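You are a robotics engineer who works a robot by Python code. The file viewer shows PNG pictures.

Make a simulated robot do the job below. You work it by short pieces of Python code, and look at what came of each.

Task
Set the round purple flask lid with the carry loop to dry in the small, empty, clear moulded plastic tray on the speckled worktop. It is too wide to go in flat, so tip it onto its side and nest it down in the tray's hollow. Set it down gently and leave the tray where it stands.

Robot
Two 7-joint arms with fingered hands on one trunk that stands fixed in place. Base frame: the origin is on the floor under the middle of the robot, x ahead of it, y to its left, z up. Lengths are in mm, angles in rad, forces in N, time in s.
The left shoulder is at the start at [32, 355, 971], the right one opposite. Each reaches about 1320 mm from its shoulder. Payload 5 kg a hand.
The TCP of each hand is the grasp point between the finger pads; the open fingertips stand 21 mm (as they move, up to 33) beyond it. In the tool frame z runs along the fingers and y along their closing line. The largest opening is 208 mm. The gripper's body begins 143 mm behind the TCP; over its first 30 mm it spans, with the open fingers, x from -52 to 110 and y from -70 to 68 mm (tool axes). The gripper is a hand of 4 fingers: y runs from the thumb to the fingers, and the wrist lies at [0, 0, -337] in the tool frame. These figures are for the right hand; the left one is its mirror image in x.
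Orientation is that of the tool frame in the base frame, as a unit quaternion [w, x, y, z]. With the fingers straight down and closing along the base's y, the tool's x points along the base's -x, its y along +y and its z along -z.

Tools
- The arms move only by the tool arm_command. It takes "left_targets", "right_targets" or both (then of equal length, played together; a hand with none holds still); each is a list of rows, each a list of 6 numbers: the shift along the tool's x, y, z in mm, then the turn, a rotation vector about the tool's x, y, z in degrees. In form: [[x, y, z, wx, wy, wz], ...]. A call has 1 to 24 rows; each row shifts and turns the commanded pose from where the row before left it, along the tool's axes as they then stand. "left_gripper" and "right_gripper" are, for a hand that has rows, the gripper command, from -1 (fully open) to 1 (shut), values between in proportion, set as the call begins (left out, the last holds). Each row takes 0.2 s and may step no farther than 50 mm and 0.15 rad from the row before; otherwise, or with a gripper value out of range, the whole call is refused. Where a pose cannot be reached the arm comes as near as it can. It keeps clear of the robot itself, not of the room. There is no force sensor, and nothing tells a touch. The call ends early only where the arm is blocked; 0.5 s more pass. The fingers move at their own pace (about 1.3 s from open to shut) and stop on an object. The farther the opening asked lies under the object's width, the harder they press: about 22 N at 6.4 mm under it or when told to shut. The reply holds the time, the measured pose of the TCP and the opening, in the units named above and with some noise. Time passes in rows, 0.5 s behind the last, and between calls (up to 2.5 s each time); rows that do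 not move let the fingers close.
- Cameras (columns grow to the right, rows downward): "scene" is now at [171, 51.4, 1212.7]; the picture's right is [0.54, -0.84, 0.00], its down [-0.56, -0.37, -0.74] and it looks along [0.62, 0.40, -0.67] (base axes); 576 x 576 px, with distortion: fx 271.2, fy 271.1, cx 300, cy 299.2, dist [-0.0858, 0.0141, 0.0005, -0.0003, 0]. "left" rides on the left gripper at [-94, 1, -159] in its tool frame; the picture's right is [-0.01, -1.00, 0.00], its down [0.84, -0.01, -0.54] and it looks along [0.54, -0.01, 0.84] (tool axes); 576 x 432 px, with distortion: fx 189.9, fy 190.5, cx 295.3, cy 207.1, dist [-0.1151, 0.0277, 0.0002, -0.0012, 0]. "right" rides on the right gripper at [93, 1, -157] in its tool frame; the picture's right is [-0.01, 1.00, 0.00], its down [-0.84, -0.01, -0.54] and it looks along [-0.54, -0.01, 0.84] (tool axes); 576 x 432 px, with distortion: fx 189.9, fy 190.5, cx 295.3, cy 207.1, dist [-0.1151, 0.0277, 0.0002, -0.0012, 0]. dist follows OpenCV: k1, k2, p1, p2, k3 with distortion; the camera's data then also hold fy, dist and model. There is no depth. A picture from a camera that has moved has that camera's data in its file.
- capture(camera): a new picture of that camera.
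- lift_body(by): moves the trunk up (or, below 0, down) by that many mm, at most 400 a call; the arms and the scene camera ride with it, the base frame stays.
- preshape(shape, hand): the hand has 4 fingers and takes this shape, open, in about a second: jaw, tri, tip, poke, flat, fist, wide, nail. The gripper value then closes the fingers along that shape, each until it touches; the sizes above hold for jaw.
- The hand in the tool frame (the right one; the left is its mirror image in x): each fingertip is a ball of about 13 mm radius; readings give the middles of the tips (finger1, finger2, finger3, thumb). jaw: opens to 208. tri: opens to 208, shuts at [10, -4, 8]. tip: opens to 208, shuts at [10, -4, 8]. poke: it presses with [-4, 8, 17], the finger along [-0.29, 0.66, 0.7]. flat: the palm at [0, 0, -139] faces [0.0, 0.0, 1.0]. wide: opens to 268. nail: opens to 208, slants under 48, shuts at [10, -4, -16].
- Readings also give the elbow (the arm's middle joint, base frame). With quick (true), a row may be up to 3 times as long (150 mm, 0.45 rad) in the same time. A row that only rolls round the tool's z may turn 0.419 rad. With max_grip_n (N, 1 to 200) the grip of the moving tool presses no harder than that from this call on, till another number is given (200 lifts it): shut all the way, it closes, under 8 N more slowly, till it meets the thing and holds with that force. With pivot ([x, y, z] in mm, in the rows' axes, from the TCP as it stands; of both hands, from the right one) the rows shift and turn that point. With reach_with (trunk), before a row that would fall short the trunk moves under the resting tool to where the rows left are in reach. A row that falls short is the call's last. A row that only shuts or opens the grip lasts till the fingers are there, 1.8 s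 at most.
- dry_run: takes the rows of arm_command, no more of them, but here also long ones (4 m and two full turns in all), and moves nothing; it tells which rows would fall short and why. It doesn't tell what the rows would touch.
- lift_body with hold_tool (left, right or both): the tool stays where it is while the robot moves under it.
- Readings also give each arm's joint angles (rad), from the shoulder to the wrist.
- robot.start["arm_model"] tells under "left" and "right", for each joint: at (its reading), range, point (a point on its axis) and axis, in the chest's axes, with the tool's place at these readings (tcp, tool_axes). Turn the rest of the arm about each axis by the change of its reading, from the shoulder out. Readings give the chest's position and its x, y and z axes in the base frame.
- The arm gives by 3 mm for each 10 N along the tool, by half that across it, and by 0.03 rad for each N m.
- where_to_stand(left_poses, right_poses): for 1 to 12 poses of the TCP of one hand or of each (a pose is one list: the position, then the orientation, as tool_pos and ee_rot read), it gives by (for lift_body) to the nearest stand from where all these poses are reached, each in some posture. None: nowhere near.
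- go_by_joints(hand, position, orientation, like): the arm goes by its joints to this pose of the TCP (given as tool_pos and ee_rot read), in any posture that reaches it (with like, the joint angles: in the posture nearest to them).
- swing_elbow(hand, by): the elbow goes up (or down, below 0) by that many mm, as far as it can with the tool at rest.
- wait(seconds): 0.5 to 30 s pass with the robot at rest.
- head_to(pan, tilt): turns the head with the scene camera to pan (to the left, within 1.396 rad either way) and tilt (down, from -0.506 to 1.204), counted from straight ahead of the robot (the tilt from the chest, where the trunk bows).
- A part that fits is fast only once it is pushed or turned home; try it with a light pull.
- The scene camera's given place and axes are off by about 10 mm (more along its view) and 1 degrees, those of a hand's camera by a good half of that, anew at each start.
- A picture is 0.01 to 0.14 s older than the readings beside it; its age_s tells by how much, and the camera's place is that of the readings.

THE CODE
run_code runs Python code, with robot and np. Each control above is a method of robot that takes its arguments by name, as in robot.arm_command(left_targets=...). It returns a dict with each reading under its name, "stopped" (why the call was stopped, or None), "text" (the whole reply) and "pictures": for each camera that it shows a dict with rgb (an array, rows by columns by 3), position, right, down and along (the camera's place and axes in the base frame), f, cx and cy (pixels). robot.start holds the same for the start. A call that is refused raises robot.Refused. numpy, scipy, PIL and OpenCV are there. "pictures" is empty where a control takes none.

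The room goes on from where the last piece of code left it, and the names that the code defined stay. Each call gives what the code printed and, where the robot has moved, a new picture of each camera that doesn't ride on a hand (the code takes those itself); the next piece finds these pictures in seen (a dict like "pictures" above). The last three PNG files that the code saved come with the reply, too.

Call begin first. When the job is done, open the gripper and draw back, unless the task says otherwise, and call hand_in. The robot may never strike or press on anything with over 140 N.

Request:
begin()

```text
The code runs in /workdir/runs/start0.
t: 0.0
left_tool_pos: [615.9, 583.5, 1091.5]
left_ee_rot: [-0.001, -0.197, 0.98, 0.001]
left_width: 207.7
left_shape: jaw
left_fingertips: [[-29.2, 117.8, 6.9], [29.4, 116.7, 8.1], [28.6, -116.3, 9.0], [-28.3, -117.3, 7.9]]
left_joint angles: [-0.213, 2.405, 0.473, 1.471, -0.778, 1.707, -0.899]
left_elbow: [164.8, 685.0, 1337.1]
right_tool_pos: [570.5, 0.4, 1094.5]
right_ee_rot: [0.0, -0.197, 0.98, 0.0]
right_width: 207.7
right_shape: jaw
right_fingertips: [[28.3, 117.0, 9.6], [-28.9, 116.5, 9.0], [-28.5, -115.7, 9.1], [29.6, -116.8, 8.0]]
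right_joint angles: [2.192, 0.199, -1.381, 1.417, -1.028, 1.922, 2.546]
right_elbow: [454.4, -419.5, 1254.2]
trunk travel left (down, up): [-350.0, 271.0]
chest position: [12.2, -0.6, 972.5]
chest axes: [[0.9988, 0.0, -0.0481], [0.0, 1.0, 0.0], [0.0481, 0.0, 0.9988]]
head pan, tilt: [0.574, 0.738]
at 0 s; pictures: scene
```

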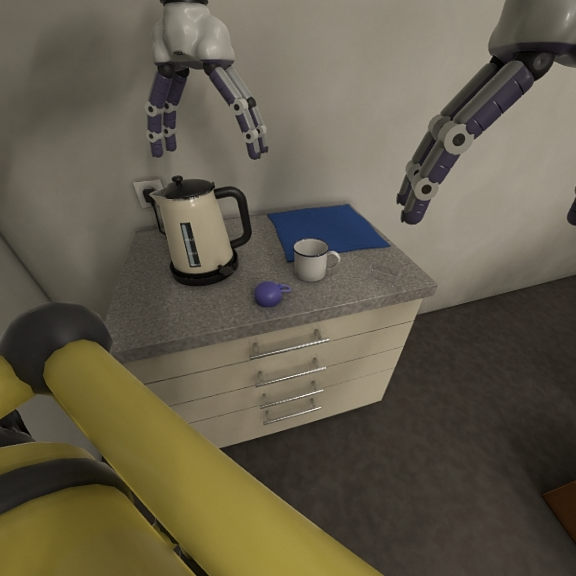

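```python
from PIL import Image
import cv2, json
print(robot.start.keys())
print(robot.start['arm_model'])
P={}
for c in ['scene','left','right']:
    r=robot.capture(camera=c)
    p=r['pictures'][c]; P[c]=p
    print(c,{k:v for k,v in p.items() if k!='rgb'})
im=Image.fromarray(P['scene']['rgb']).crop((220,180,450,330)).resize((1150,750),Image.LANCZOS); im.save('s.png')
Image.fromarray(P['left']['rgb']).resize((1152,864),Image.LANCZOS).save('l.png')
Image.fromarray(P['right']['rgb']).resize((1152,864),Image.LANCZOS).save('r.png')
```

```text
dict_keys(['stopped', 'text', 't', 'left_tool_pos', 'left_ee_rot', 'left_width', 'left_shape', 'left_fingertips', 'left_joint angles', 'left_elbow', 'right_tool_pos', 'right_ee_rot', 'right_width', 'right_shape', 'right_fingertips', 'right_joint angles', 'right_elbow', 'trunk travel left (down, up)', 'chest position', 'chest axes', 'head pan, tilt', 'pictures', 'arm_model'])
{'left': {'at': [-0.21293, 2.40541, 0.47246, 1.47219, -0.77772, 1.70658, -0.89937], 'range': [[-1.15192, 2.96706], [-0.40143, 2.56563], [-2.56563, 2.56563], [0.03491, 2.51327], [-2.86234, 2.86234], [-2.00713, 2.00713], [-3.00197, 3.00197]], 'point': [[20.0, 268.6, 0.0], [20.0, 355.3, 0.0], [44.0, 458.0, 110.7], [134.6, 685.0, 373.2], [279.3, 670.5, 426.9], [581.9, 584.3, 484.9], [584.5, 584.3, 429.9]], 'axis': [[0.0, -1.0, 0.0], [0.9774, 0.0, -0.2113], [-0.1566, -0.6714, -0.7243], [0.3184, 0.6599, -0.6806], [-0.9458, 0.2694, -0.1813], [0.2716, 0.9623, 0.0132], [-0.0484, -0.0001, 0.9988]], 'slides': [False, False, False, False, False, False, False], 'tcp': [598.2, 584.3, 148.1], 'tool_axes': [[-0.9215, -0.3858, -0.0447], [-0.3854, 0.9226, -0.0186], [0.0484, 0.0001, -0.9988]]}, 'right': {'at': [2.19301, 0.19949, -1.37986, 1.41756, -1.02713, 1.92073, 2.54661], 'range':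 [[-1.15192, 2.96706], [-0.40143, 2.56563], [-2.56563, 2.56563], [0.03491, 2.51327], [-2.86234, 2.86234], [-2.00713, 2.00713], [-3.00197, 3.00197]], 'point': [[20.0, -268.6, 0.0], [20.0, -355.3, 0.0], [141.8, -385.6, 87.3], [427.7, -420.5, 301.1], [482.1, -294.7, 373.5], [536.0, -0.1, 486.0], [538.6, -0.1, 431.0]], 'axis': [[0.0, -1.0, 0.0], [0.5828, 0.0, -0.8126], [0.7965, -0.1982, 0.5712], [-0.6028, -0.186, 0.7759], [0.1685, 0.9208, 0.3517], [-0.9793, 0.1971, -0.0469], [0.0479, 0.0003, -0.9989]], 'slides': [False, False, False, False, False, False, False], 'tcp': [552.1, 0.0, 149.2], 'tool_axes': [[-0.9213, -0.3862, -0.0443], [-0.3858, 0.9224, -0.0182], [0.0479, 0.0003, -0.9989]]}}
scene {'position': array([ 171. ,   51.4, 1212.7]), 'right': array([ 0.5437, -0.8393,  0.    ]), 'down': array([-0.5646, -0.3657, -0.7399]), 'along': array([ 0.621 ,  0.4023, -0.6727]), 'f': 271.2, 'cx': 300.0, 'cy': 299.2, 'fy': 271.1, 'dist': array([-0.0858,  0.0141,  0.0005, -0.0003,  0.    ]), 'model': 'radial', 'age_s': 0.126}
left {'position': array([ 702.2,  621.5, 1250.8]), 'right': array([ 4.003e-01, -9.164e-01,  8.000e-04]), 'down': array([-0.7729, -0.3371,  0.5377]), 'along': array([-0.4925, -0.2159, -0.8431]), 'f': 189.9, 'cx': 295.3, 'cy': 207.1, 'fy': 190.5, 'dist': array([-0.1151,  0.0277,  0.0002, -0.0012,  0.    ]), 'model': 'radial', 'age_s': 0.118}
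right {'position': array([ 484.9,  -33.5, 1251.5]), 'right': array([-0.3732,  0.9277,  0.001 ]), 'down': array([0.7823, 0.3141, 0.5379]), 'along': array([ 0.4987,  0.2015, -0.8431]), 'f': 189.9, 'cx': 295.3, 'cy': 207.1, 'fy': 190.5, 'dist': array([-0.1151,  0.0277,  0.0002, -0.0012,  0.    ]), 'model': 'radial', 'age_s': 0.107}
at 0 s; pictures: s.png, l.png, r.png
```

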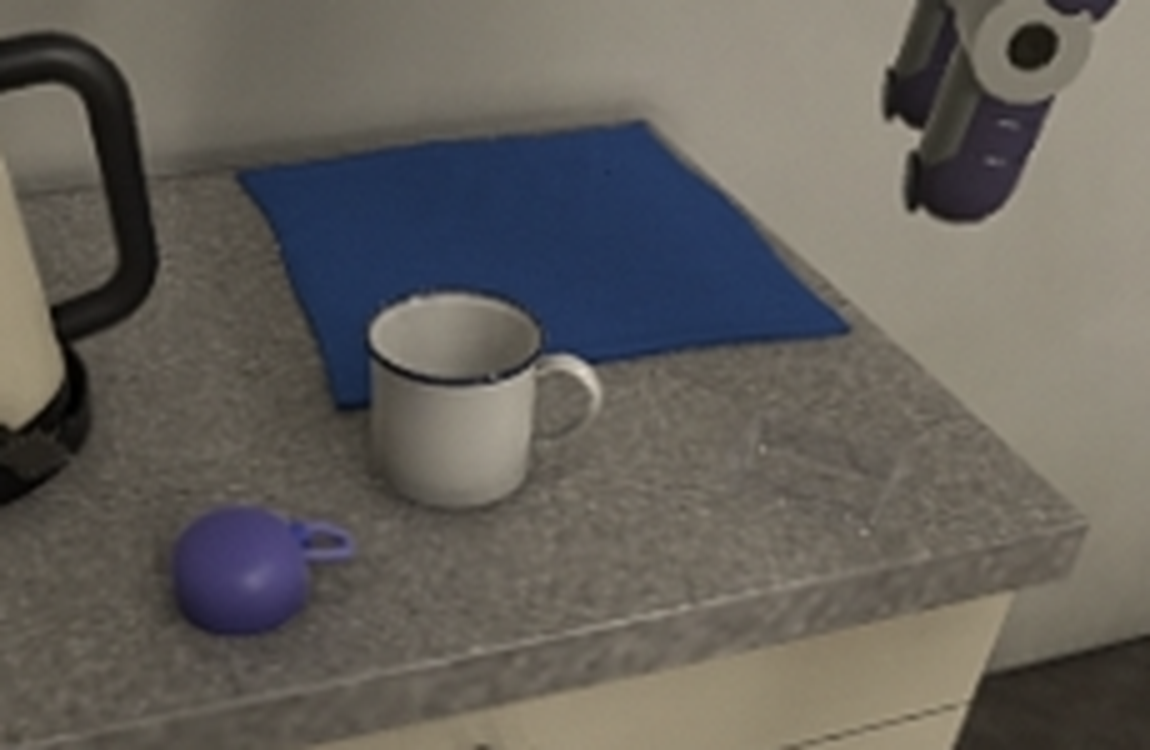

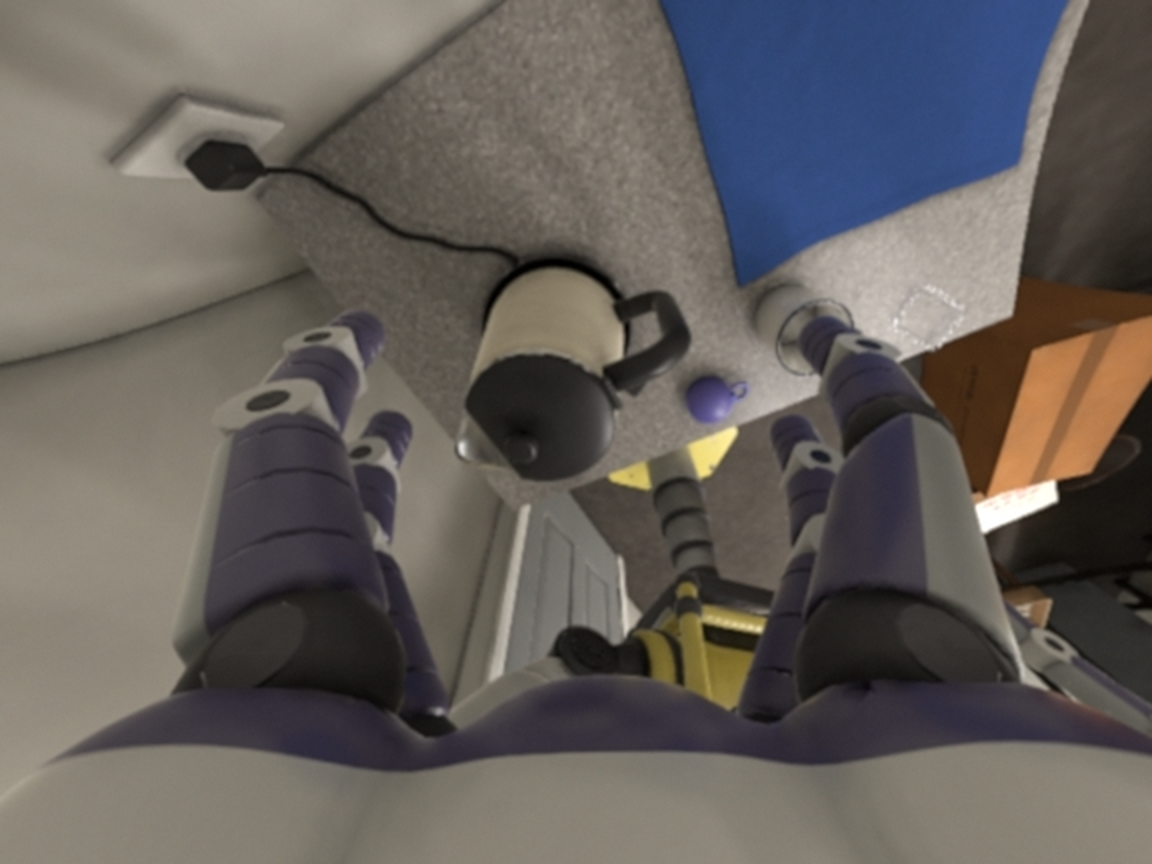

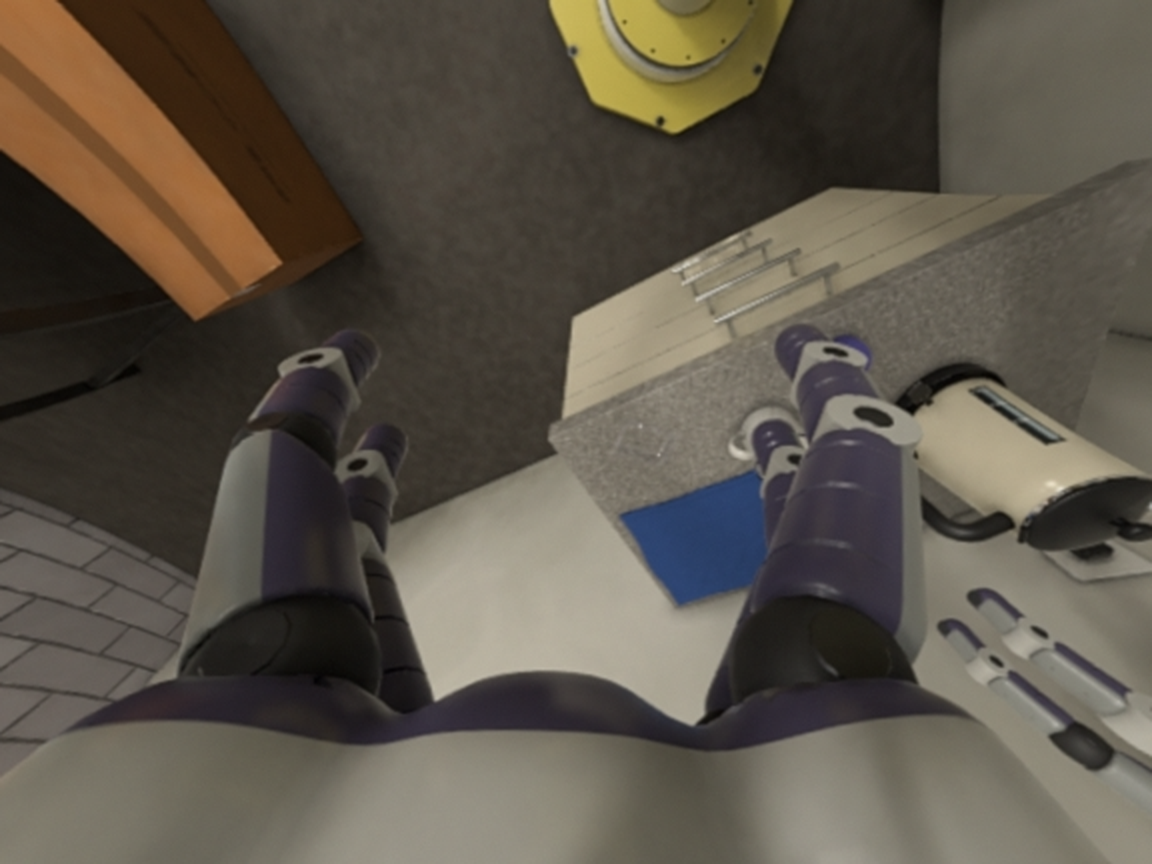

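```python
from scipy.spatial.transform import Rotation as Rot
np.set_printoptions(precision=3,suppress=True,linewidth=150)
def Kof(p): return np.array([[p['f'],0,p['cx']],[0,p['fy'],p['cy']],[0,0,1.]])
def Rof(p): return np.array([p['right'],p['down'],p['along']],float)
def ray(p,uv):
    n=cv2.undistortPointsIter(np.array([[uv]],float),Kof(p),np.array(p['dist'],float),None,None,(3,100,1e-9))[0,0]
    d=Rof(p).T@np.array([n[0],n[1],1]); return np.array(p['position'],float),d/np.linalg.norm(d)
def proj(p,X):
    X=np.atleast_2d(X).astype(float); c=(X-p['position'])@Rof(p).T
    return cv2.projectPoints(c,np.zeros(3),np.zeros(3),Kof(p),np.array(p['dist'],float))[0][:,0]
def onz(p,uv,z):
    o,d=ray(p,uv); return o+d*(z-o[2])/d[2]
def tri(obs):
    A=np.zeros((3,3));b=np.zeros(3);rs=[ray(p,uv) for p,uv in obs]
    for o,d in rs:
        M=np.eye(3)-np.outer(d,d);A+=M;b+=M@o
    X=np.linalg.solve(A,b)
    return X,[round(float(np.linalg.norm(np.cross(X-o,d))),1) for o,d in rs]
print('lid',tri([(P['scene'],(268,294)),(P['left'],(354.5,199.5))]))
print('tray',tri([(P['scene'],(385,275)),(P['left'],(464,158)),(P['right'],(322,220))]))
print('corner',tri([(P['scene'],(437,285)),(P['left'],(506,158)),(P['right'],(274.5,213))]))
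print('cloth corner',tri([(P['scene'],(390,246)),(P['left'],(510,82)),(P['right'],(310,258))]))
print('cloth corner2',tri([(P['scene'],(287,261.5)),(P['left'],(370,143))]))
print('mug top',tri([(P['scene'],(311,247)),(P['left'],(408,168))]))
```

```text
lid (array([526.89 , 367.593, 801.699]), [2.0, 2.0])
tray (array([757.211, 164.718, 799.915]), [7.6, 3.4, 6.3])
corner (array([808.784,  34.643, 782.867]), [9.0, 6.7, 6.7])
cloth corner (array([924.216, 203.332, 790.726]), [10.3, 4.2, 7.4])
cloth corner2 (array([672.389, 414.371, 791.927]), [3.8, 3.8])
mug top (array([668.936, 337.966, 865.445]), [3.8, 3.8])
at 0 s; pictures: none, as the robot has not moved
```

```python
S={'last':r}
def q2R(q): return Rot.from_quat([q[1],q[2],q[3],q[0]])
def R2q(R):
    q=R.as_quat(); return [float(q[3]),float(q[0]),float(q[1]),float(q[2])]
def pose(h,r=None):
    r=r or S['last']; return np.array(r[h+'_tool_pos'],float),q2R(r[h+'_ee_rot'])
def cap(c):
    r=robot.capture(camera=c)
    if c!='x' and 'left_tool_pos' in r: S['last']=r
    p=r['pictures'][c]; p['r']={k:v for k,v in r.items() if k!='pictures'}
    return p
def rows_to(p0,R0,p1,R1,step=40,ang=0.12):
    rv=(R0.inv()*R1).as_rotvec(); d=np.array(p1,float)-p0
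    n=int(max(1,np.ceil(np.linalg.norm(d)/step),np.ceil(np.linalg.norm(rv)/ang)))
    rows=[];R=R0
    for i in range(n):
        rows.append([float(x) for x in list(R.inv().apply(d/n))+list(np.degrees(rv/n))]); R=R*Rot.from_rotvec(rv/n)
    return rows
def show(h):
    r=S['last'];p,R=pose(h)
    print(h,'pos',p,'axes x,y,z',R.as_matrix().T.round(3).tolist(),'w',r[h+'_width'],'elbow',r[h+'_elbow'],'q',r[h+'_joint angles'],'stopped',r.get('stopped'))
def move(h,p1,R1=None,step=40,ang=0.12,grip=None,quiet=False,**kw):
    p0,R0=pose(h)
    if R1 is None: R1=R0
    rows=rows_to(p0,R0,p1,R1,step,ang)
    for i in range(0,len(rows),24):
        a={h+'_targets':rows[i:i+24]}
        if grip is not None: a[h+'_gripper']=grip
        r=robot.arm_command(**a,**kw); S['last']=r
        if r['stopped']: print('STOPPED',r['stopped'],r['text']); break
    if not quiet: show(h)
    return r
def dry(h,p1,R1=None):
    p0,R0=pose(h)
    if R1 is None: R1=R0
    rows=rows_to(p0,R0,p1,R1,100,0.3)
    r=robot.dry_run(**{h+'_targets':rows}); print(r['text'])
def axes(y,z):
    z=np.array(z,float);z/=np.linalg.norm(z);y=np.array(y,float);y-=z*(y@z);y/=np.linalg.norm(y)
    return Rot.from_matrix(np.array([np.cross(y,z),y,z]).T)
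def save(p,name,box=None,s=2):
    im=Image.fromarray(p['rgb'])
    if box: im=im.crop(box)
    im.resize((int(im.width*s),int(im.height*s)),Image.BICUBIC).save(name)
r=move('right',[770,140,930])
print(r['text'])
R1=cap('right'); save(R1,'r.png')
```

```text
Traceback (most recent call last):
  File "code3", line 46, in <module>
    r=move('right',[770,140,930])
  File "code3", line 24, in move
    p0,R0=pose(h)
          ~~~~^^^
  File "code3", line 7, in pose
    r=r or S['last']; return np.array(r[h+'_tool_pos'],float),q2R(r[h+'_ee_rot'])
                                      ~^^^^^^^^^^^^^^^
KeyError: 'right_tool_pos'
at 0 s; pictures: none, as the robot has not moved
```

```python
print(r.keys(), r['text'])
S['last']=robot.start
r=move('right',[770,140,930])
print(r['text'])
R1=cap('right'); save(R1,'r.png')
```

```text
dict_keys(['stopped', 'text', 'taken', 'pictures']) taken
right pos [769.2 137.7 931.2] axes x,y,z [[-0.922, -0.386, 0.004], [-0.386, 0.922, -0.001], [-0.004, -0.003, -1.0]] w 207.7 elbow [478.9, -222.0, 1179.5] q [2.061, -0.192, -1.717, 0.77, -1.101, 1.731, 2.142] stopped None
t: 2.2
left_tool_pos: [615.7, 583.3, 1092.0]
left_ee_rot: [0.0, -0.197, 0.98, 0.001]
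left_width: 207.7
left_shape: jaw
left_fingertips: [[-29.2, 117.8, 6.9], [29.4, 116.7, 8.1], [28.6, -116.3, 9.0], [-28.3, -117.3, 7.9]]
left_joint angles: [-0.213, 2.405, 0.473, 1.473, -0.778, 1.707, -0.899]
left_elbow: [164.0, 685.5, 1339.7]
right_tool_pos: [769.2, 137.7, 931.2]
right_ee_rot: [-0.002, -0.197, 0.98, -0.001]
right_width: 207.7
right_shape: jaw
right_fingertips: [[28.3, 117.0, 9.6], [-28.9, 116.5, 9.0], [-28.5, -115.7, 9.1], [29.6, -116.8, 8.0]]
right_joint angles: [2.061, -0.192, -1.717, 0.77, -1.101, 1.731, 2.142]
right_elbow: [478.9, -222.0, 1179.5]
right joints allow a turn about the tool's z of: [0.873, -5.061]
trunk travel left (down, up): [-350.0, 271.0]
chest position: [12.0, -0.6, 972.7]
chest axes: [[0.9989, -0.0001, -0.0479], [0.0001, 1.0, 0.0001], [0.0479, -0.0001, 0.9989]]
head pan, tilt: [0.574, 0.738]
at 2 s; pictures: scene, r.png
```

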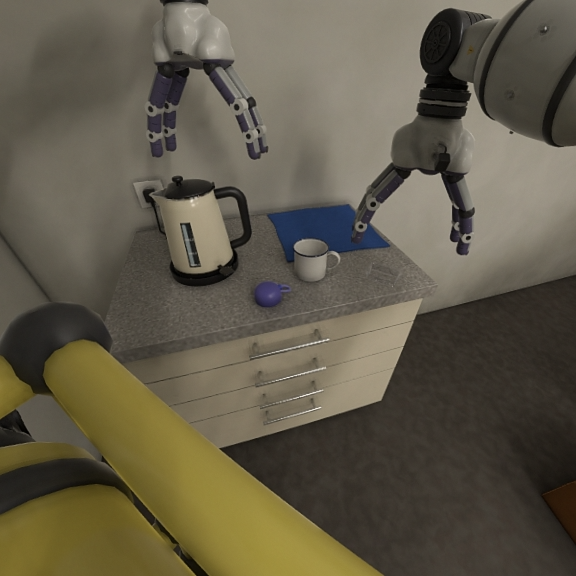

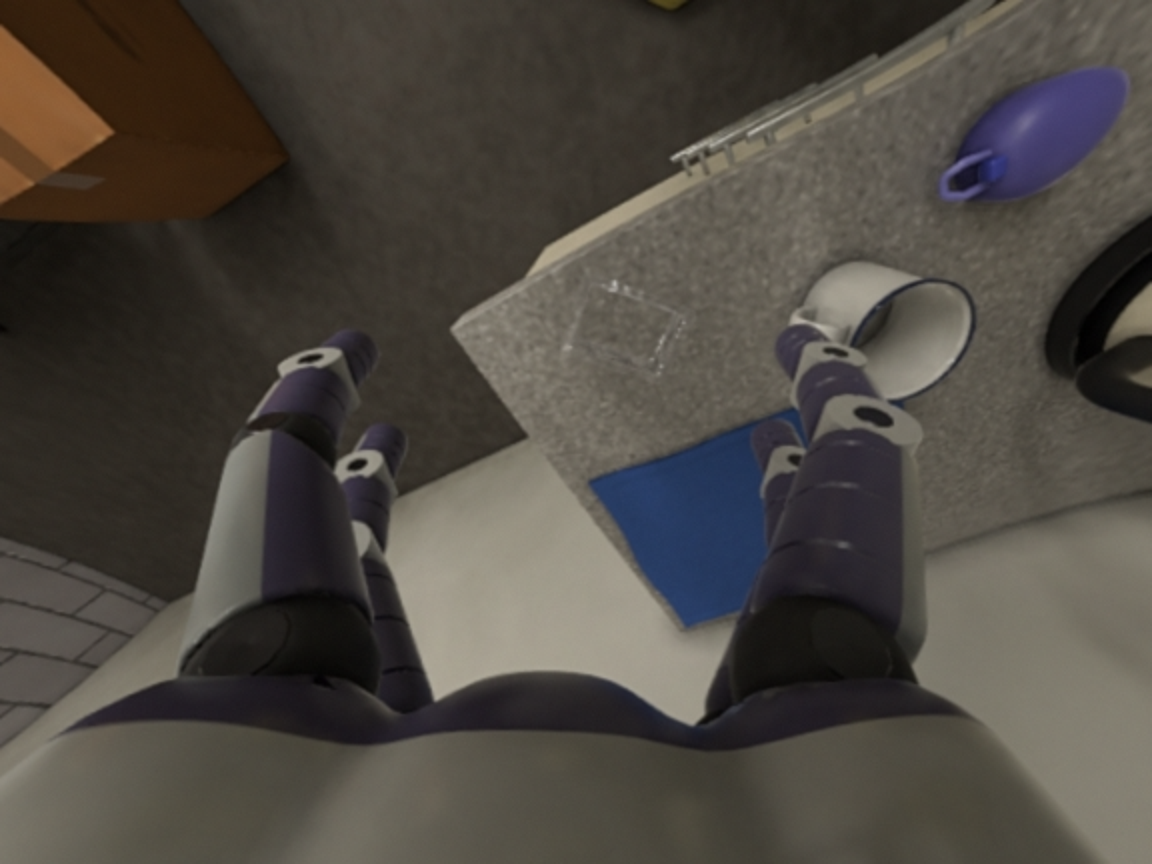

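```python
def capavg(c,n=6):
    ps=[cap(c) for _ in range(n)]
    p=dict(ps[-1]); p['f32']=np.mean([q['rgb'].astype(np.float32) for q in ps],0); p['rgb']=p['f32'].round().astype(np.uint8)
    for k in ['position','right','down','along']: p[k]=np.mean([q[k] for q in ps],0)
    return p
R1=capavg('right')
def zoom(p,name,box,s=8,gain=None,grid=10):
    a=p.get('f32',p['rgb'].astype(np.float32))[box[1]:box[3],box[0]:box[2]]
    a=cv2.resize(a,None,fx=s,fy=s,interpolation=cv2.INTER_CUBIC)
    if gain: 
        m=np.median(a); a=(a-m)*gain+115
    a=np.ascontiguousarray(np.clip(a,0,255).astype(np.uint8))
    if grid:
        for u in range(-(-box[0]//grid)*grid,box[2],grid):
            x=int((u-box[0]+.5)*s); cv2.line(a,(x,0),(x,8),(255,255,0),1); cv2.putText(a,str(u),(x-12,20),0,0.4,(255,255,0),1)
        for v in range(-(-box[1]//grid)*grid,box[3],grid):
            y=int((v-box[1]+.5)*s); cv2.line(a,(0,y),(8,y),(255,255,0),1); cv2.putText(a,str(v),(10,y+4),0,0.4,(255,255,0),1)
    Image.fromarray(a).save(name)
zoom(R1,'a.png',(260,120,370,210),9,2.5)
zoom(R1,'b.png',(455,20,576,115),8)
print('corner',tri([(P['left'],(506,158)),(P['right'],(274.5,213)),(R1,(226,164))]))
print('cloth',tri([(P['left'],(510,82)),(P['right'],(310,258)),(R1,(294.5,241))]))
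for uv in [(306,142),(343,159),(329,186),(283,176)]: print(onz(R1,uv,800))
print('mug handle',onz(R1,(397,158),850))
```

```text
corner (array([815.028,  31.778, 784.006]), [3.5, 9.6, 11.1])
cloth (array([926.317, 200.539, 797.301]), [4.1, 1.3, 3.0])
[740.662 143.82  800.   ]
[742.497 207.546 800.   ]
[792.552 208.385 800.   ]
[804.624 130.863 800.   ]
mug handle [702.466 255.309 850.   ]
at 2 s; pictures: a.png, b.png
```

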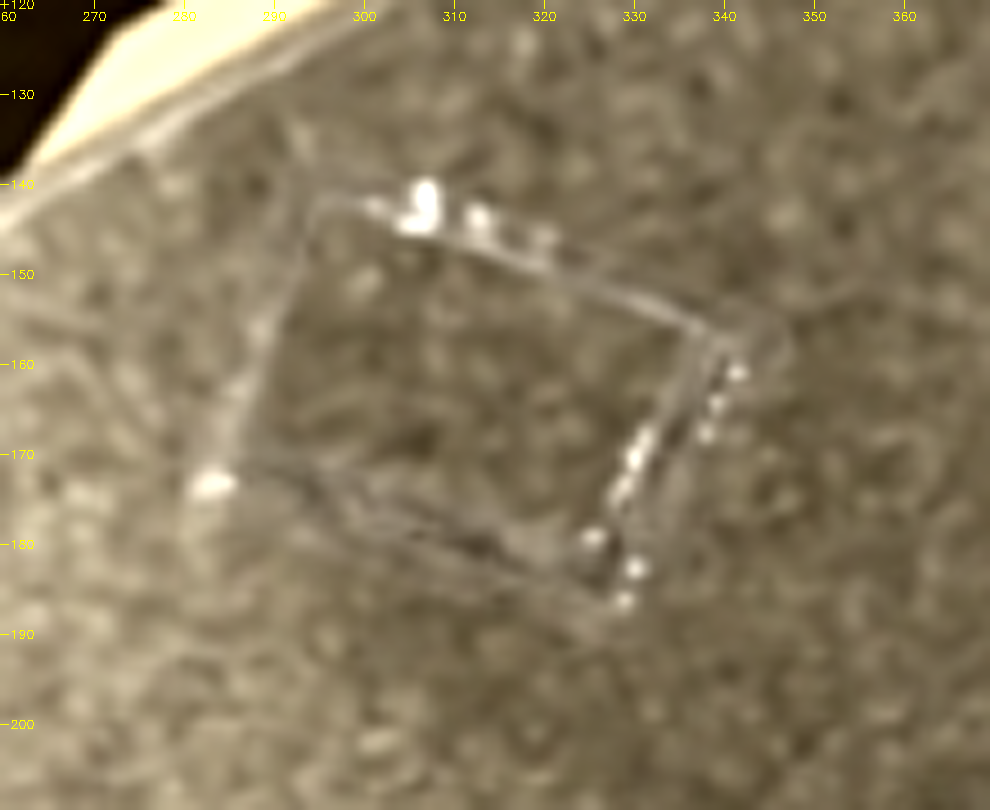

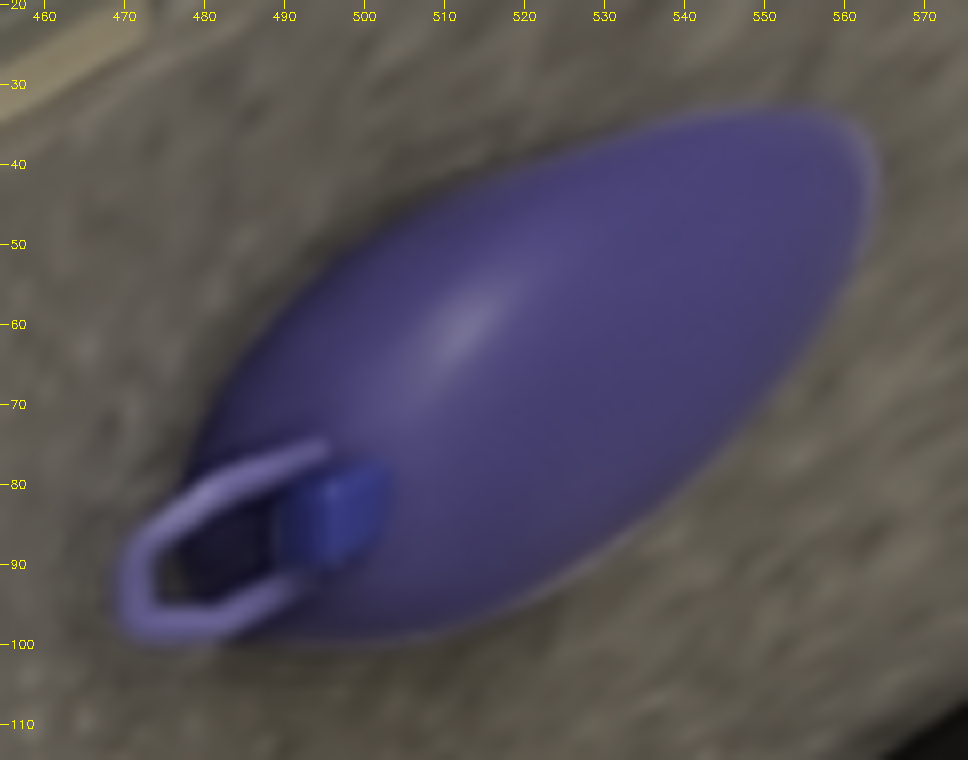

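```python
def Rpy(pitch,yaw):
    # fingers down, y along base y; pitch>0: fingers lean to +x (before yaw)
    R0=axes([0,1,0],[0,0,-1])
    return Rot.from_euler('z',yaw,degrees=True)*Rot.from_euler('y',-pitch,degrees=True)*R0
print(Rpy(30,0).as_matrix().T)
print([onz(P['scene'],uv,785) for uv in [(437,285),(108,355),(135,231),(350,204)]])
dry('right',[850,165,875],Rpy(30,0))
r=move('right',[800,150,930],Rpy(15,10),grip=-0.2)
r=move('right',[850,165,875],Rpy(30,0))
R2=capavg('right'); save(R2,'r.png')
c=proj(R2,[770,170,795])[0].astype(int); print(c)
zoom(R2,'a.png',(c[0]-80,max(0,c[1]-65),c[0]+80,c[1]+65),7,2.5)
```

```text
[[-0.866  0.    -0.5  ]
 [ 0.     1.     0.   ]
 [ 0.5    0.    -0.866]]
[array([801.017,  43.381, 785.   ]), array([220.487, 537.645, 785.   ]), array([550.486, 968.801, 785.   ]), array([1136.748,  444.046,  785.   ])]
every row is in reach
right fingertips at the last pose, as now bent (base frame): [[830.0, 283.0, 852.0], [880.0, 283.0, 881.0], [880.0, 51.0, 881.0], [830.0, 50.0, 852.0]]
right pos [800.2 151.1 928.6] axes x,y,z [[-0.952, -0.162, -0.261], [-0.17, 0.986, 0.006], [0.256, 0.05, -0.965]] w 158.2 elbow [475.9, -270.9, 1208.0] q [2.128, -0.096, -1.77, 1.051, -1.225, 1.463, 2.517] stopped None
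right pos [849.  165.9 876.3] axes x,y,z [[-0.865, -0.007, -0.502], [-0.009, 1.0, 0.002], [0.502, 0.006, -0.865]] w 126.3 elbow [473.3, -258.5, 1210.4] q [2.138, -0.126, -1.908, 1.185, -1.445, 1.255, 2.857] stopped None
[296  65]
at 5 s; pictures: scene, r.png, a.png
```

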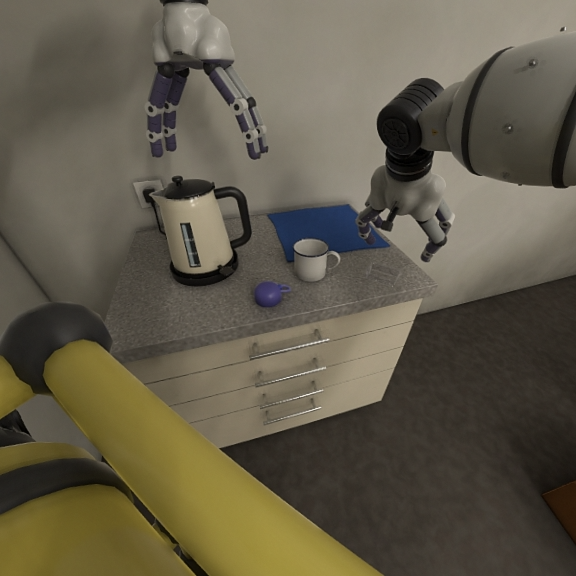

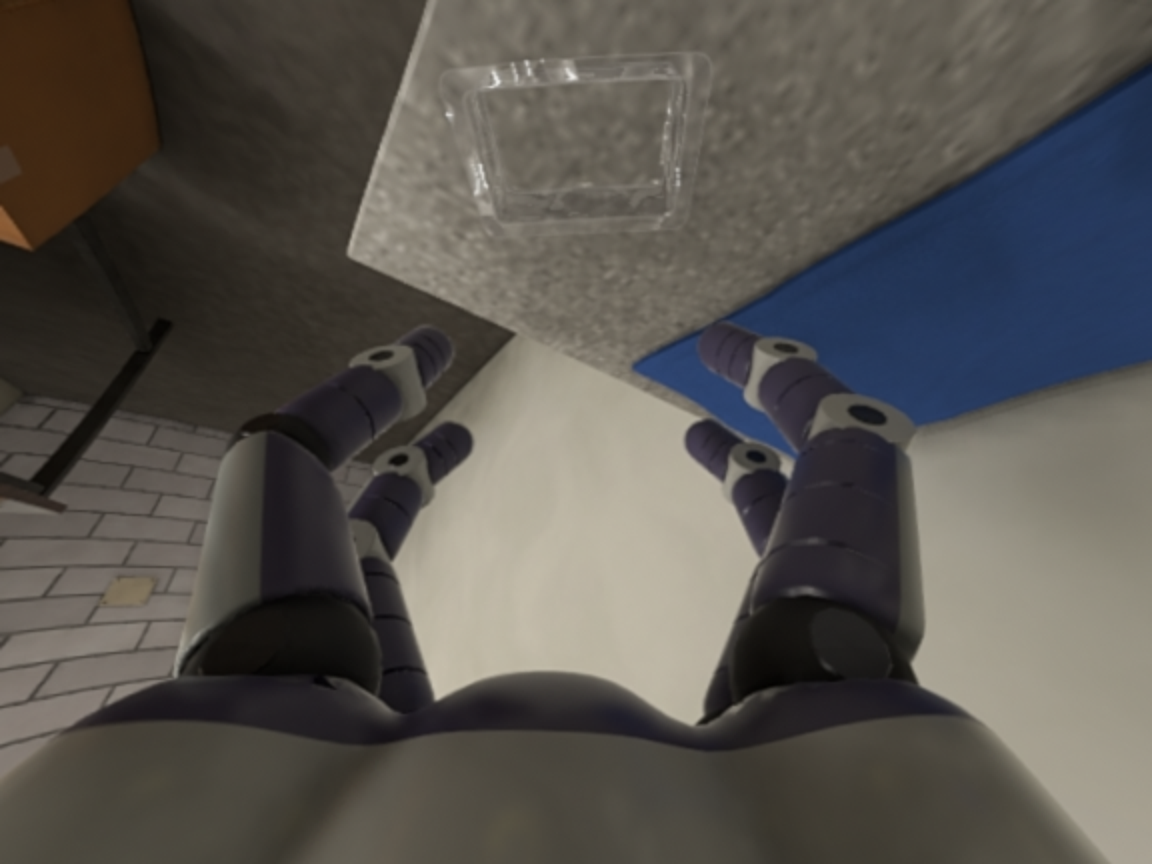

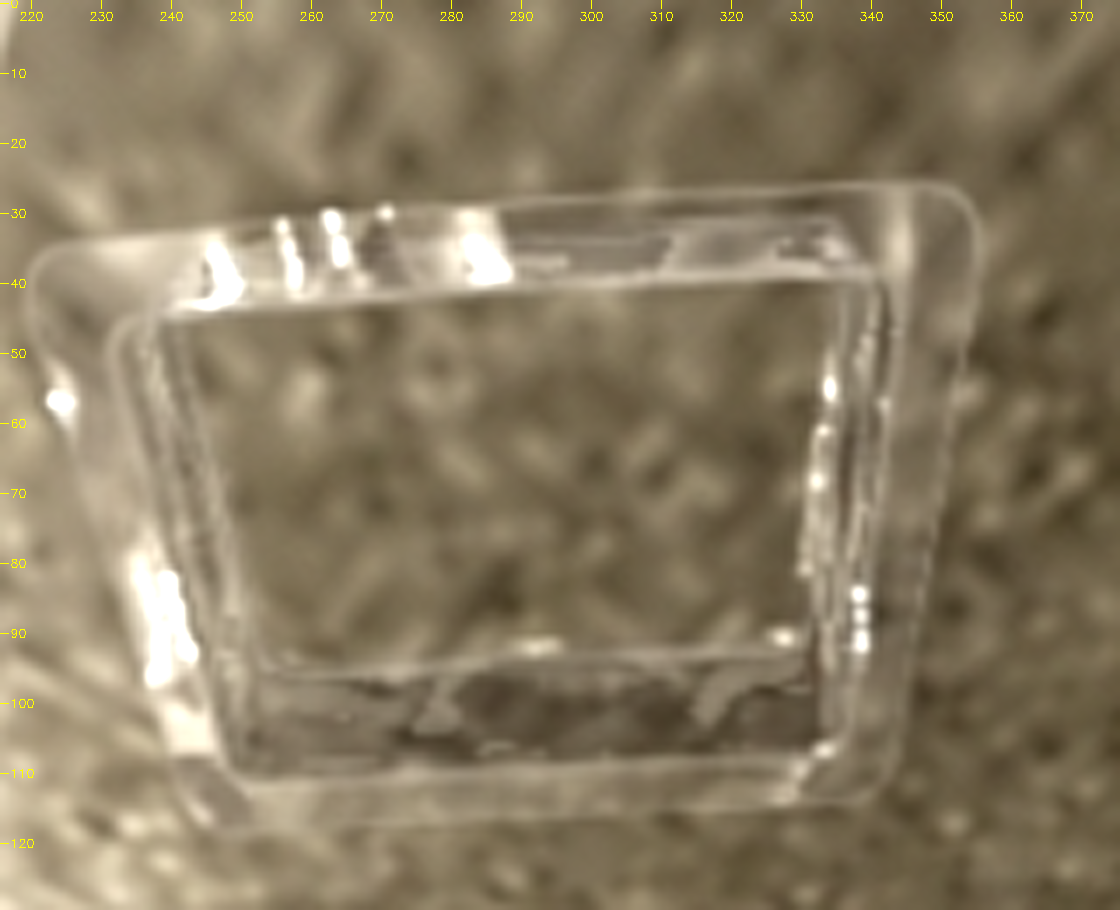

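```python
V=[R1,R2]
def view(h,tcp,R,name=None,tgt=(770,165,795)):
    move(h,tcp,R,quiet=True); S['last']=robot.wait(seconds=0.5); show(h)
    p=capavg(h); p['tcp']=pose(h); V.append(p)
    if name:
        c=proj(p,tgt)[0].astype(int); print(c)
        zoom(p,name,(max(0,c[0]-85),max(0,c[1]-65),min(576,c[0]+85),c[1]+65),6.5,2.2)
    return p
R3=view('right',[800,165,870],Rpy(35,0),'a.png')
R4=view('right',[850,165,860],Rpy(5,0),'b.png')
dry('right',[790,215,880],Rpy(30,70))
```

```text
right pos [800.4 164.9 869.2] axes x,y,z [[-0.817, -0.001, -0.576], [0.001, 1.0, -0.004], [0.576, -0.004, -0.817]] w 126.4 elbow [529.8, -294.1, 1066.0] q [1.805, -0.051, -1.435, 1.408, -2.021, 1.649, 2.983] stopped None
[292 118]
right pos [845.  165.6 861.2] axes x,y,z [[-0.988, 0.004, -0.152], [0.004, 1.0, 0.0], [0.152, -0.0, -0.988]] w 126.4 elbow [502.0, -186.0, 1072.9] q [1.813, -0.267, -1.321, 0.679, -1.735, 1.751, 2.51] stopped None
[293 100]
every row is in reach
right fingertips at the last pose, as now bent (base frame): [[712.0, 221.0, 857.0], [729.0, 268.0, 886.0], [870.0, 217.0, 887.0], [853.0, 170.0, 858.0]]
at 9 s; pictures: scene, a.png, b.png
```

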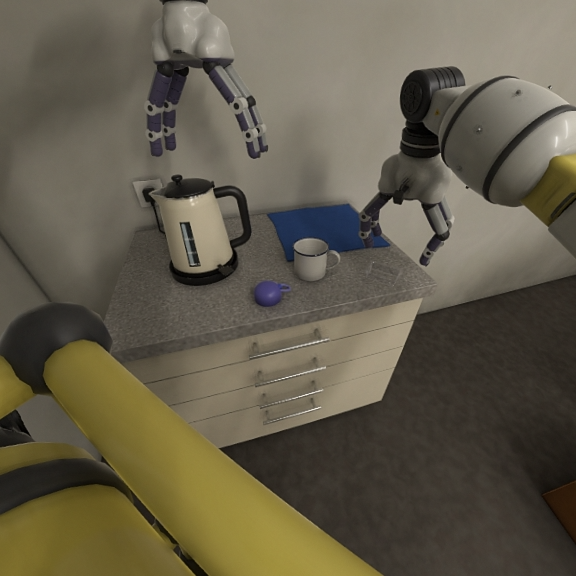

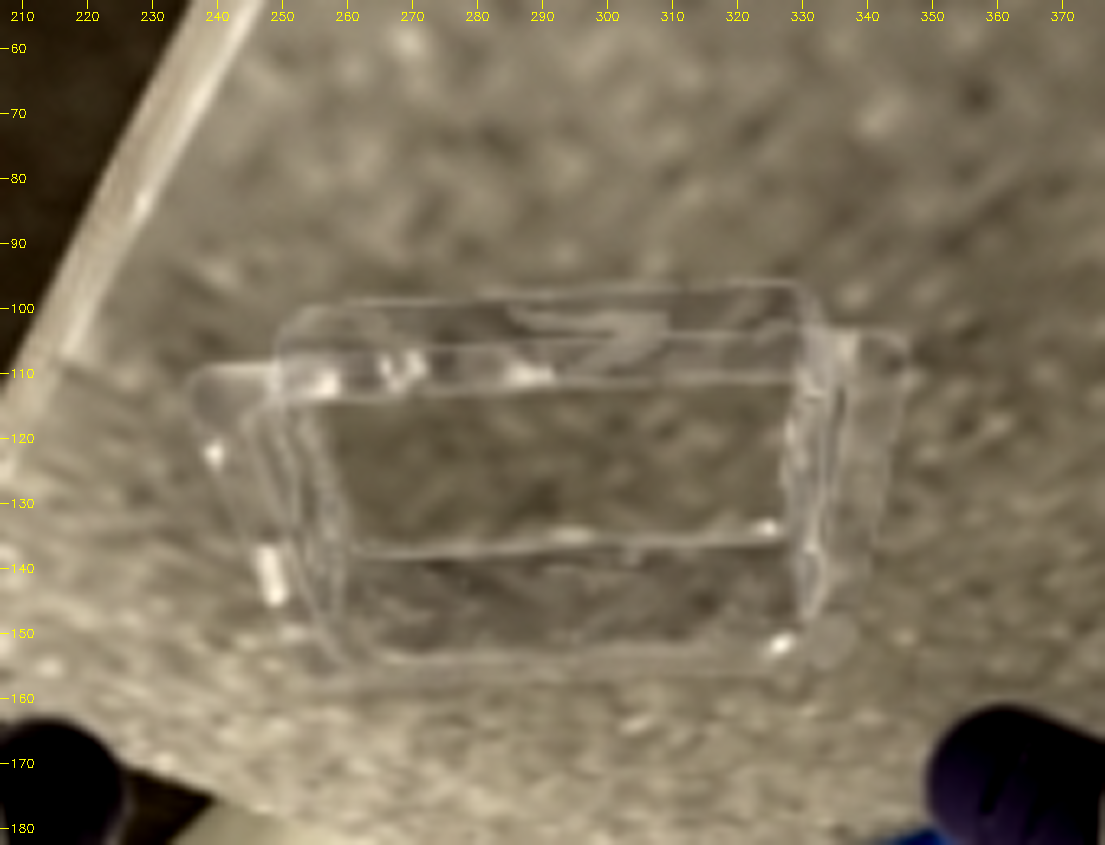

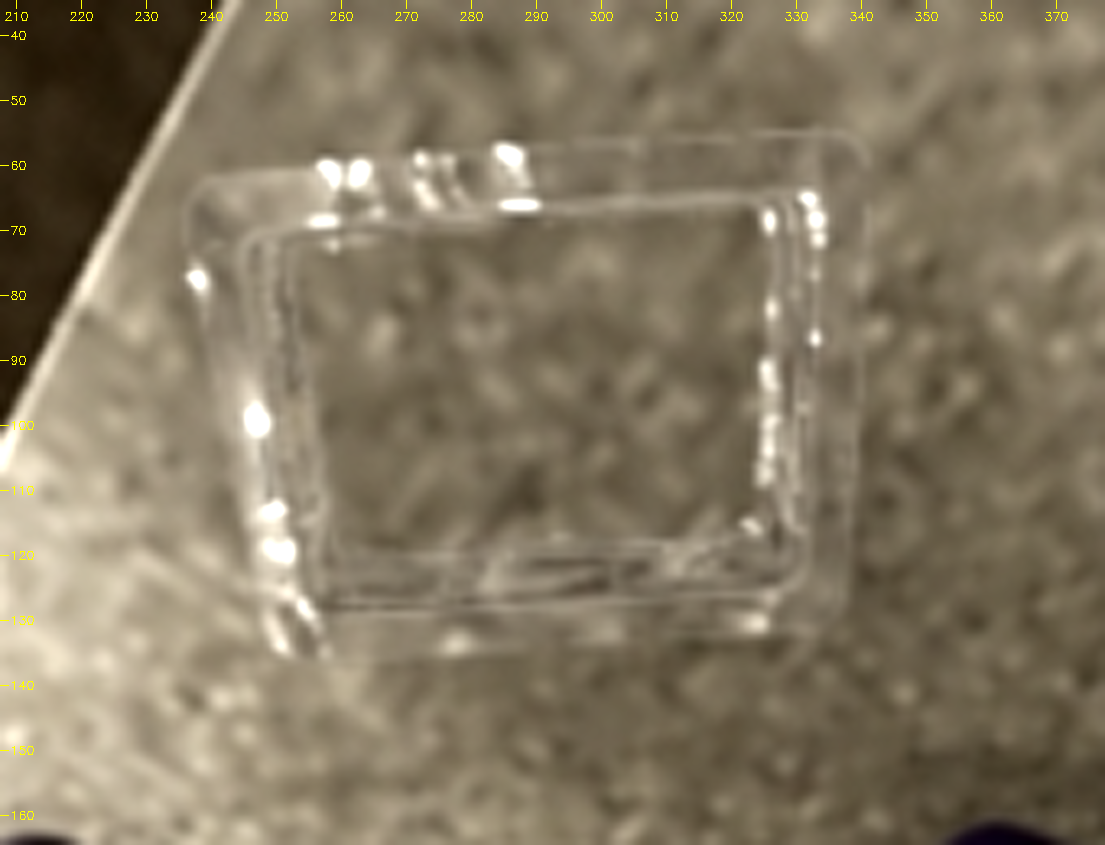

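```python
move('right',[810,165,915],Rpy(25,25),quiet=True)
R5=view('right',[800,210,905],Rpy(30,75),'a.png')
move('right',[760,210,950],Rpy(30,60),quiet=True)
dry('right',[580,400,950],Rpy(25,50))
save(R5,'r.png')
```

```text
right pos [800.3 211.4 904.1] axes x,y,z [[-0.222, -0.836, -0.502], [-0.967, 0.255, 0.003], [0.125, 0.486, -0.865]] w 126.4 elbow [539.3, -332.4, 1018.9] q [1.686, 0.021, -1.166, 1.164, -1.583, 1.452, 1.408] stopped None
[311  82]
right hand would fall short: row 3 (row 3: the arm would meet the robot's body; short by 38.0 mm and 0.035 rad; the last pose is in reach with the trunk moved by 250.0 mm; with reach_with the robot looks for a place from which the rows are in reach)
right fingertips at the last pose, as now bent (base frame): [[508.0, 429.0, 931.0], [541.0, 470.0, 956.0], [657.0, 374.0, 955.0], [623.0, 334.0, 931.0]]
at 14 s; pictures: scene, a.png, r.png
```

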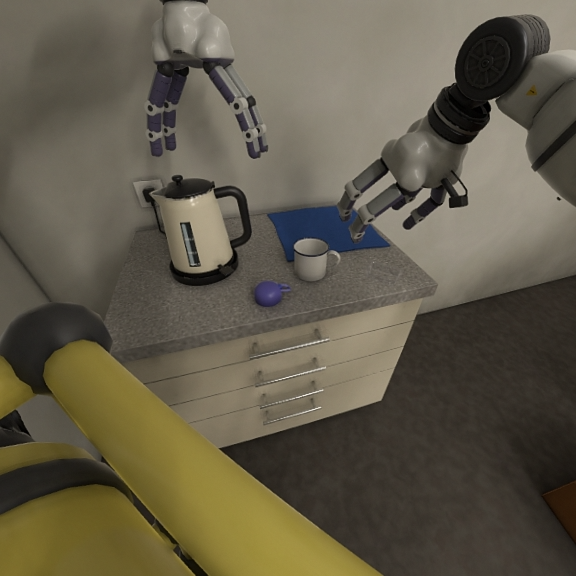

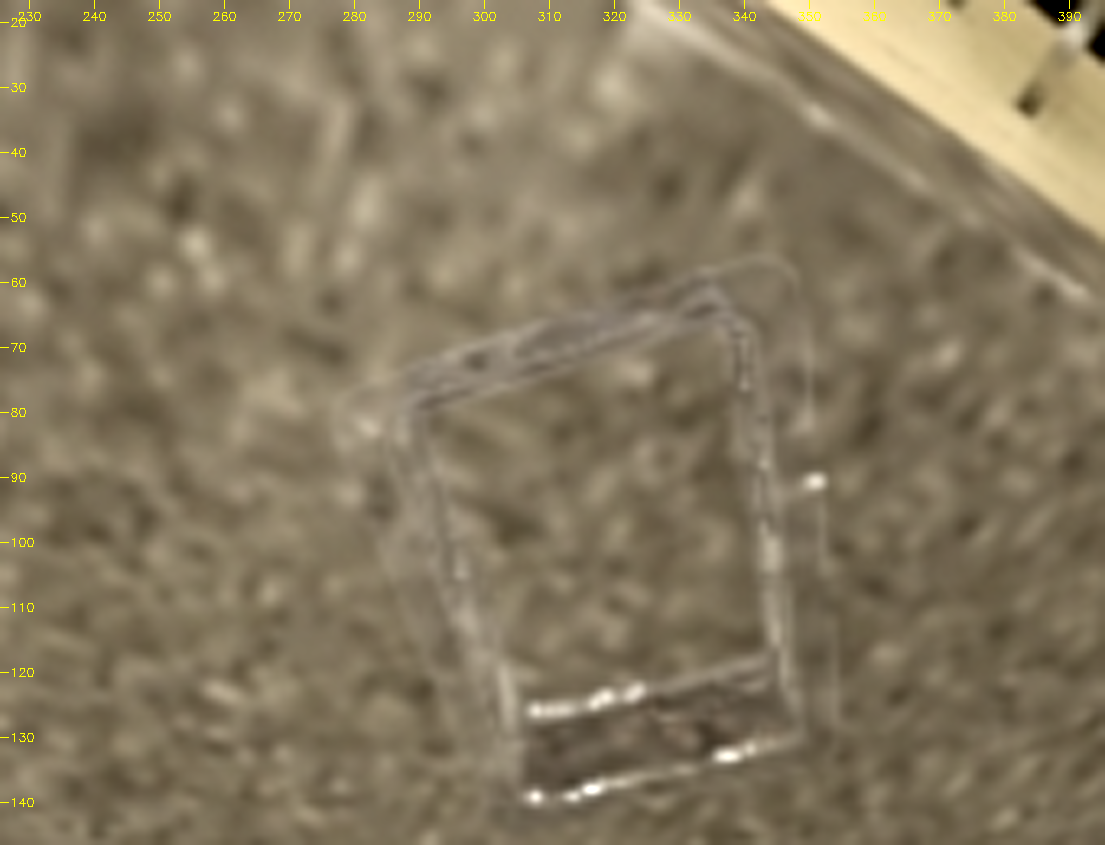

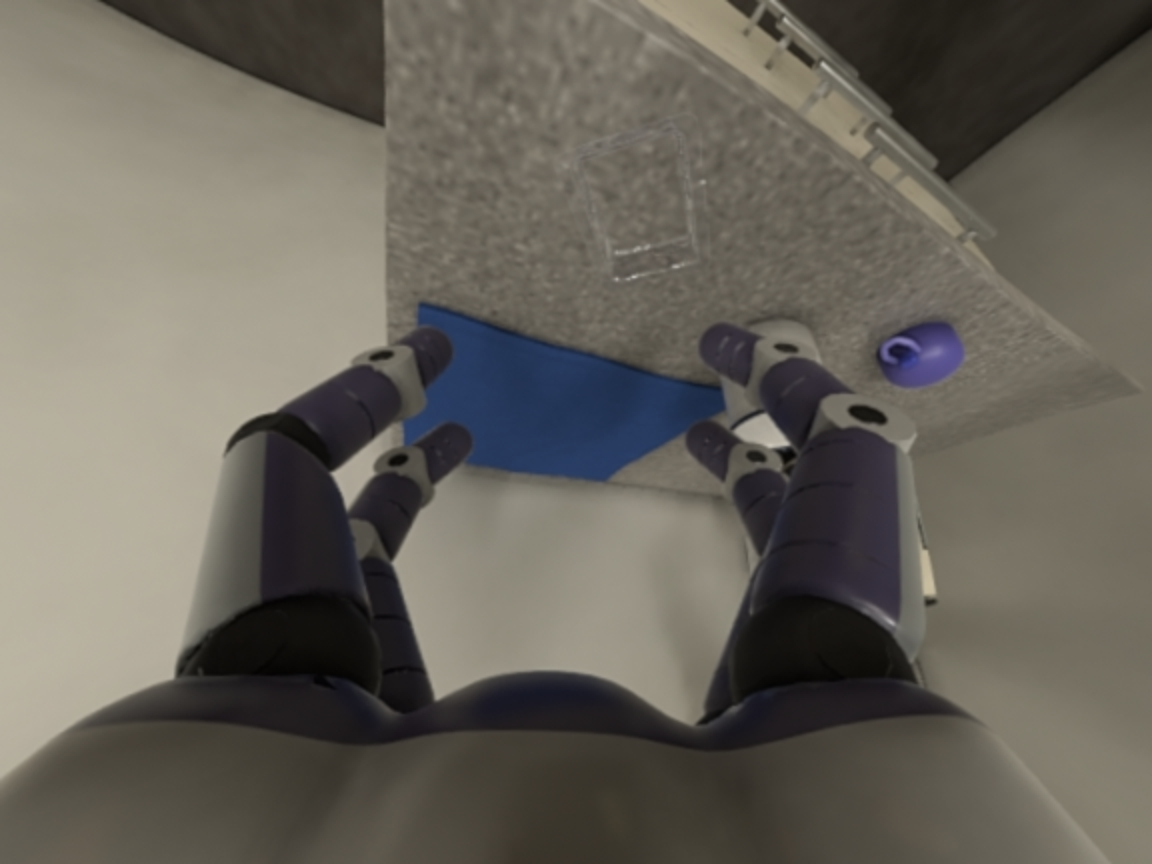

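```python
from scipy.optimize import least_squares
def ortho(p,z,box,res=1.0,col=False):
    xs=np.arange(box[0],box[1],res);ys=np.arange(box[2],box[3],res)
    X,Y=np.meshgrid(xs,ys,indexing='ij'); W=np.stack([X.ravel(),Y.ravel(),np.full(X.size,z)],1)
    c=(W-p['position'])@Rof(p).T
    zc=np.maximum(c[:,2],1e-3); x=c[:,0]/zc;y=c[:,1]/zc;r2=x*x+y*y;k=p['dist']
    f=1+k[0]*r2+k[1]*r2*r2
    u=(x*f+2*k[2]*x*y+k[3]*(r2+2*x*x))*p['f']+p['cx'];v=(y*f+k[2]*(r2+2*y*y)+2*k[3]*x*y)*p['fy']+p['cy']
    u=np.clip(u,-10,2000).reshape(X.shape).astype(np.float32);v=np.clip(v,-10,2000).reshape(X.shape).astype(np.float32)
    img=p.get('f32',p['rgb'].astype(np.float32))
    o=cv2.remap(img,u,v,cv2.INTER_CUBIC,borderValue=0)
    return o
box=(560,940,20,380)
ims=[ortho(p,785,box) for p in V]
Image.fromarray(np.clip(np.vstack([np.hstack(ims[:3]),np.hstack(ims[3:]+[ims[0]*0])]),0,255).astype(np.uint8)).save('a.png')
def hp(o):
    g=o.mean(2); return cv2.GaussianBlur(g,(0,0),1.0)-cv2.GaussianBlur(g,(0,0),5)
def matches(Vs,z,box,w=16,sr=14,thr=0.65):
    ims=[ortho(p,z,box) for p in Vs]; H=[hp(o) for o in ims]; M=[]
    def good(o):
        m=o.reshape(-1,3); 
        return m.mean(1).min()>55 and m.mean(1).max()<200 and np.abs(m[:,2]-m[:,0]).max()<30
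    for i in range(len(Vs)):
      for j in range(i+1,len(Vs)):
        for a in range(w+sr,H[0].shape[0]-w-sr,16):
          for b in range(w+sr,H[0].shape[1]-w-sr,16):
            x,y=box[0]+a,box[2]+b
            if (x-812)*0.65+(y-33)*0.76<30: continue
            if abs(x-772)<55 and abs(y-165)<70: continue
            if not good(ims[i][a-w:a+w+1,b-w:b+w+1]) or not good(ims[j][a-w:a+w+1,b-w:b+w+1]): continue
            cc=cv2.matchTemplate(H[j][a-w-sr:a+w+sr+1,b-w-sr:b+w+sr+1],H[i][a-w:a+w+1,b-w:b+w+1],cv2.TM_CCOEFF_NORMED)
            k=np.unravel_index(cc.argmax(),cc.shape)
            if cc[k]<thr or min(k)==0 or max(k)==2*sr: continue
            s=lambda m,c,p:(m-p)/(2*(m-2*c+p))
            da=k[0]-sr+s(cc[k[0]-1,k[1]],cc[k],cc[k[0]+1,k[1]]);db=k[1]-sr+s(cc[k[0],k[1]-1],cc[k],cc[k[0],k[1]+1])
            M.append((i,j,np.array([x,y,z]),np.array([x+da,y+db,z])))
    return M
M=matches(V,785,box); print(len(M))
import collections
for key in sorted(set((m[0],m[1]) for m in M)):
    d=np.array([m[3]-m[2] for m in M if (m[0],m[1])==key]); print(key,len(d),np.median(d,0),d.std(0))
```

```text
294
(0, 1) 67 [ 9.17  -0.666  0.   ] [1.483 2.732 0.   ]
(0, 2) 34 [9.631 3.943 0.   ] [2.566 3.442 0.   ]
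(0, 3) 64 [-2.033 -4.096  0.   ] [0.187 0.544 0.   ]
(1, 2) 59 [5.2   0.501 0.   ] [0.873 1.712 0.   ]
(1, 3) 49 [-11.043  -2.989   0.   ] [1.541 2.272 0.   ]
(2, 3) 21 [-11.211  -7.703   0.   ] [1.307 1.179 0.   ]
at 14 s; pictures: a.png
```

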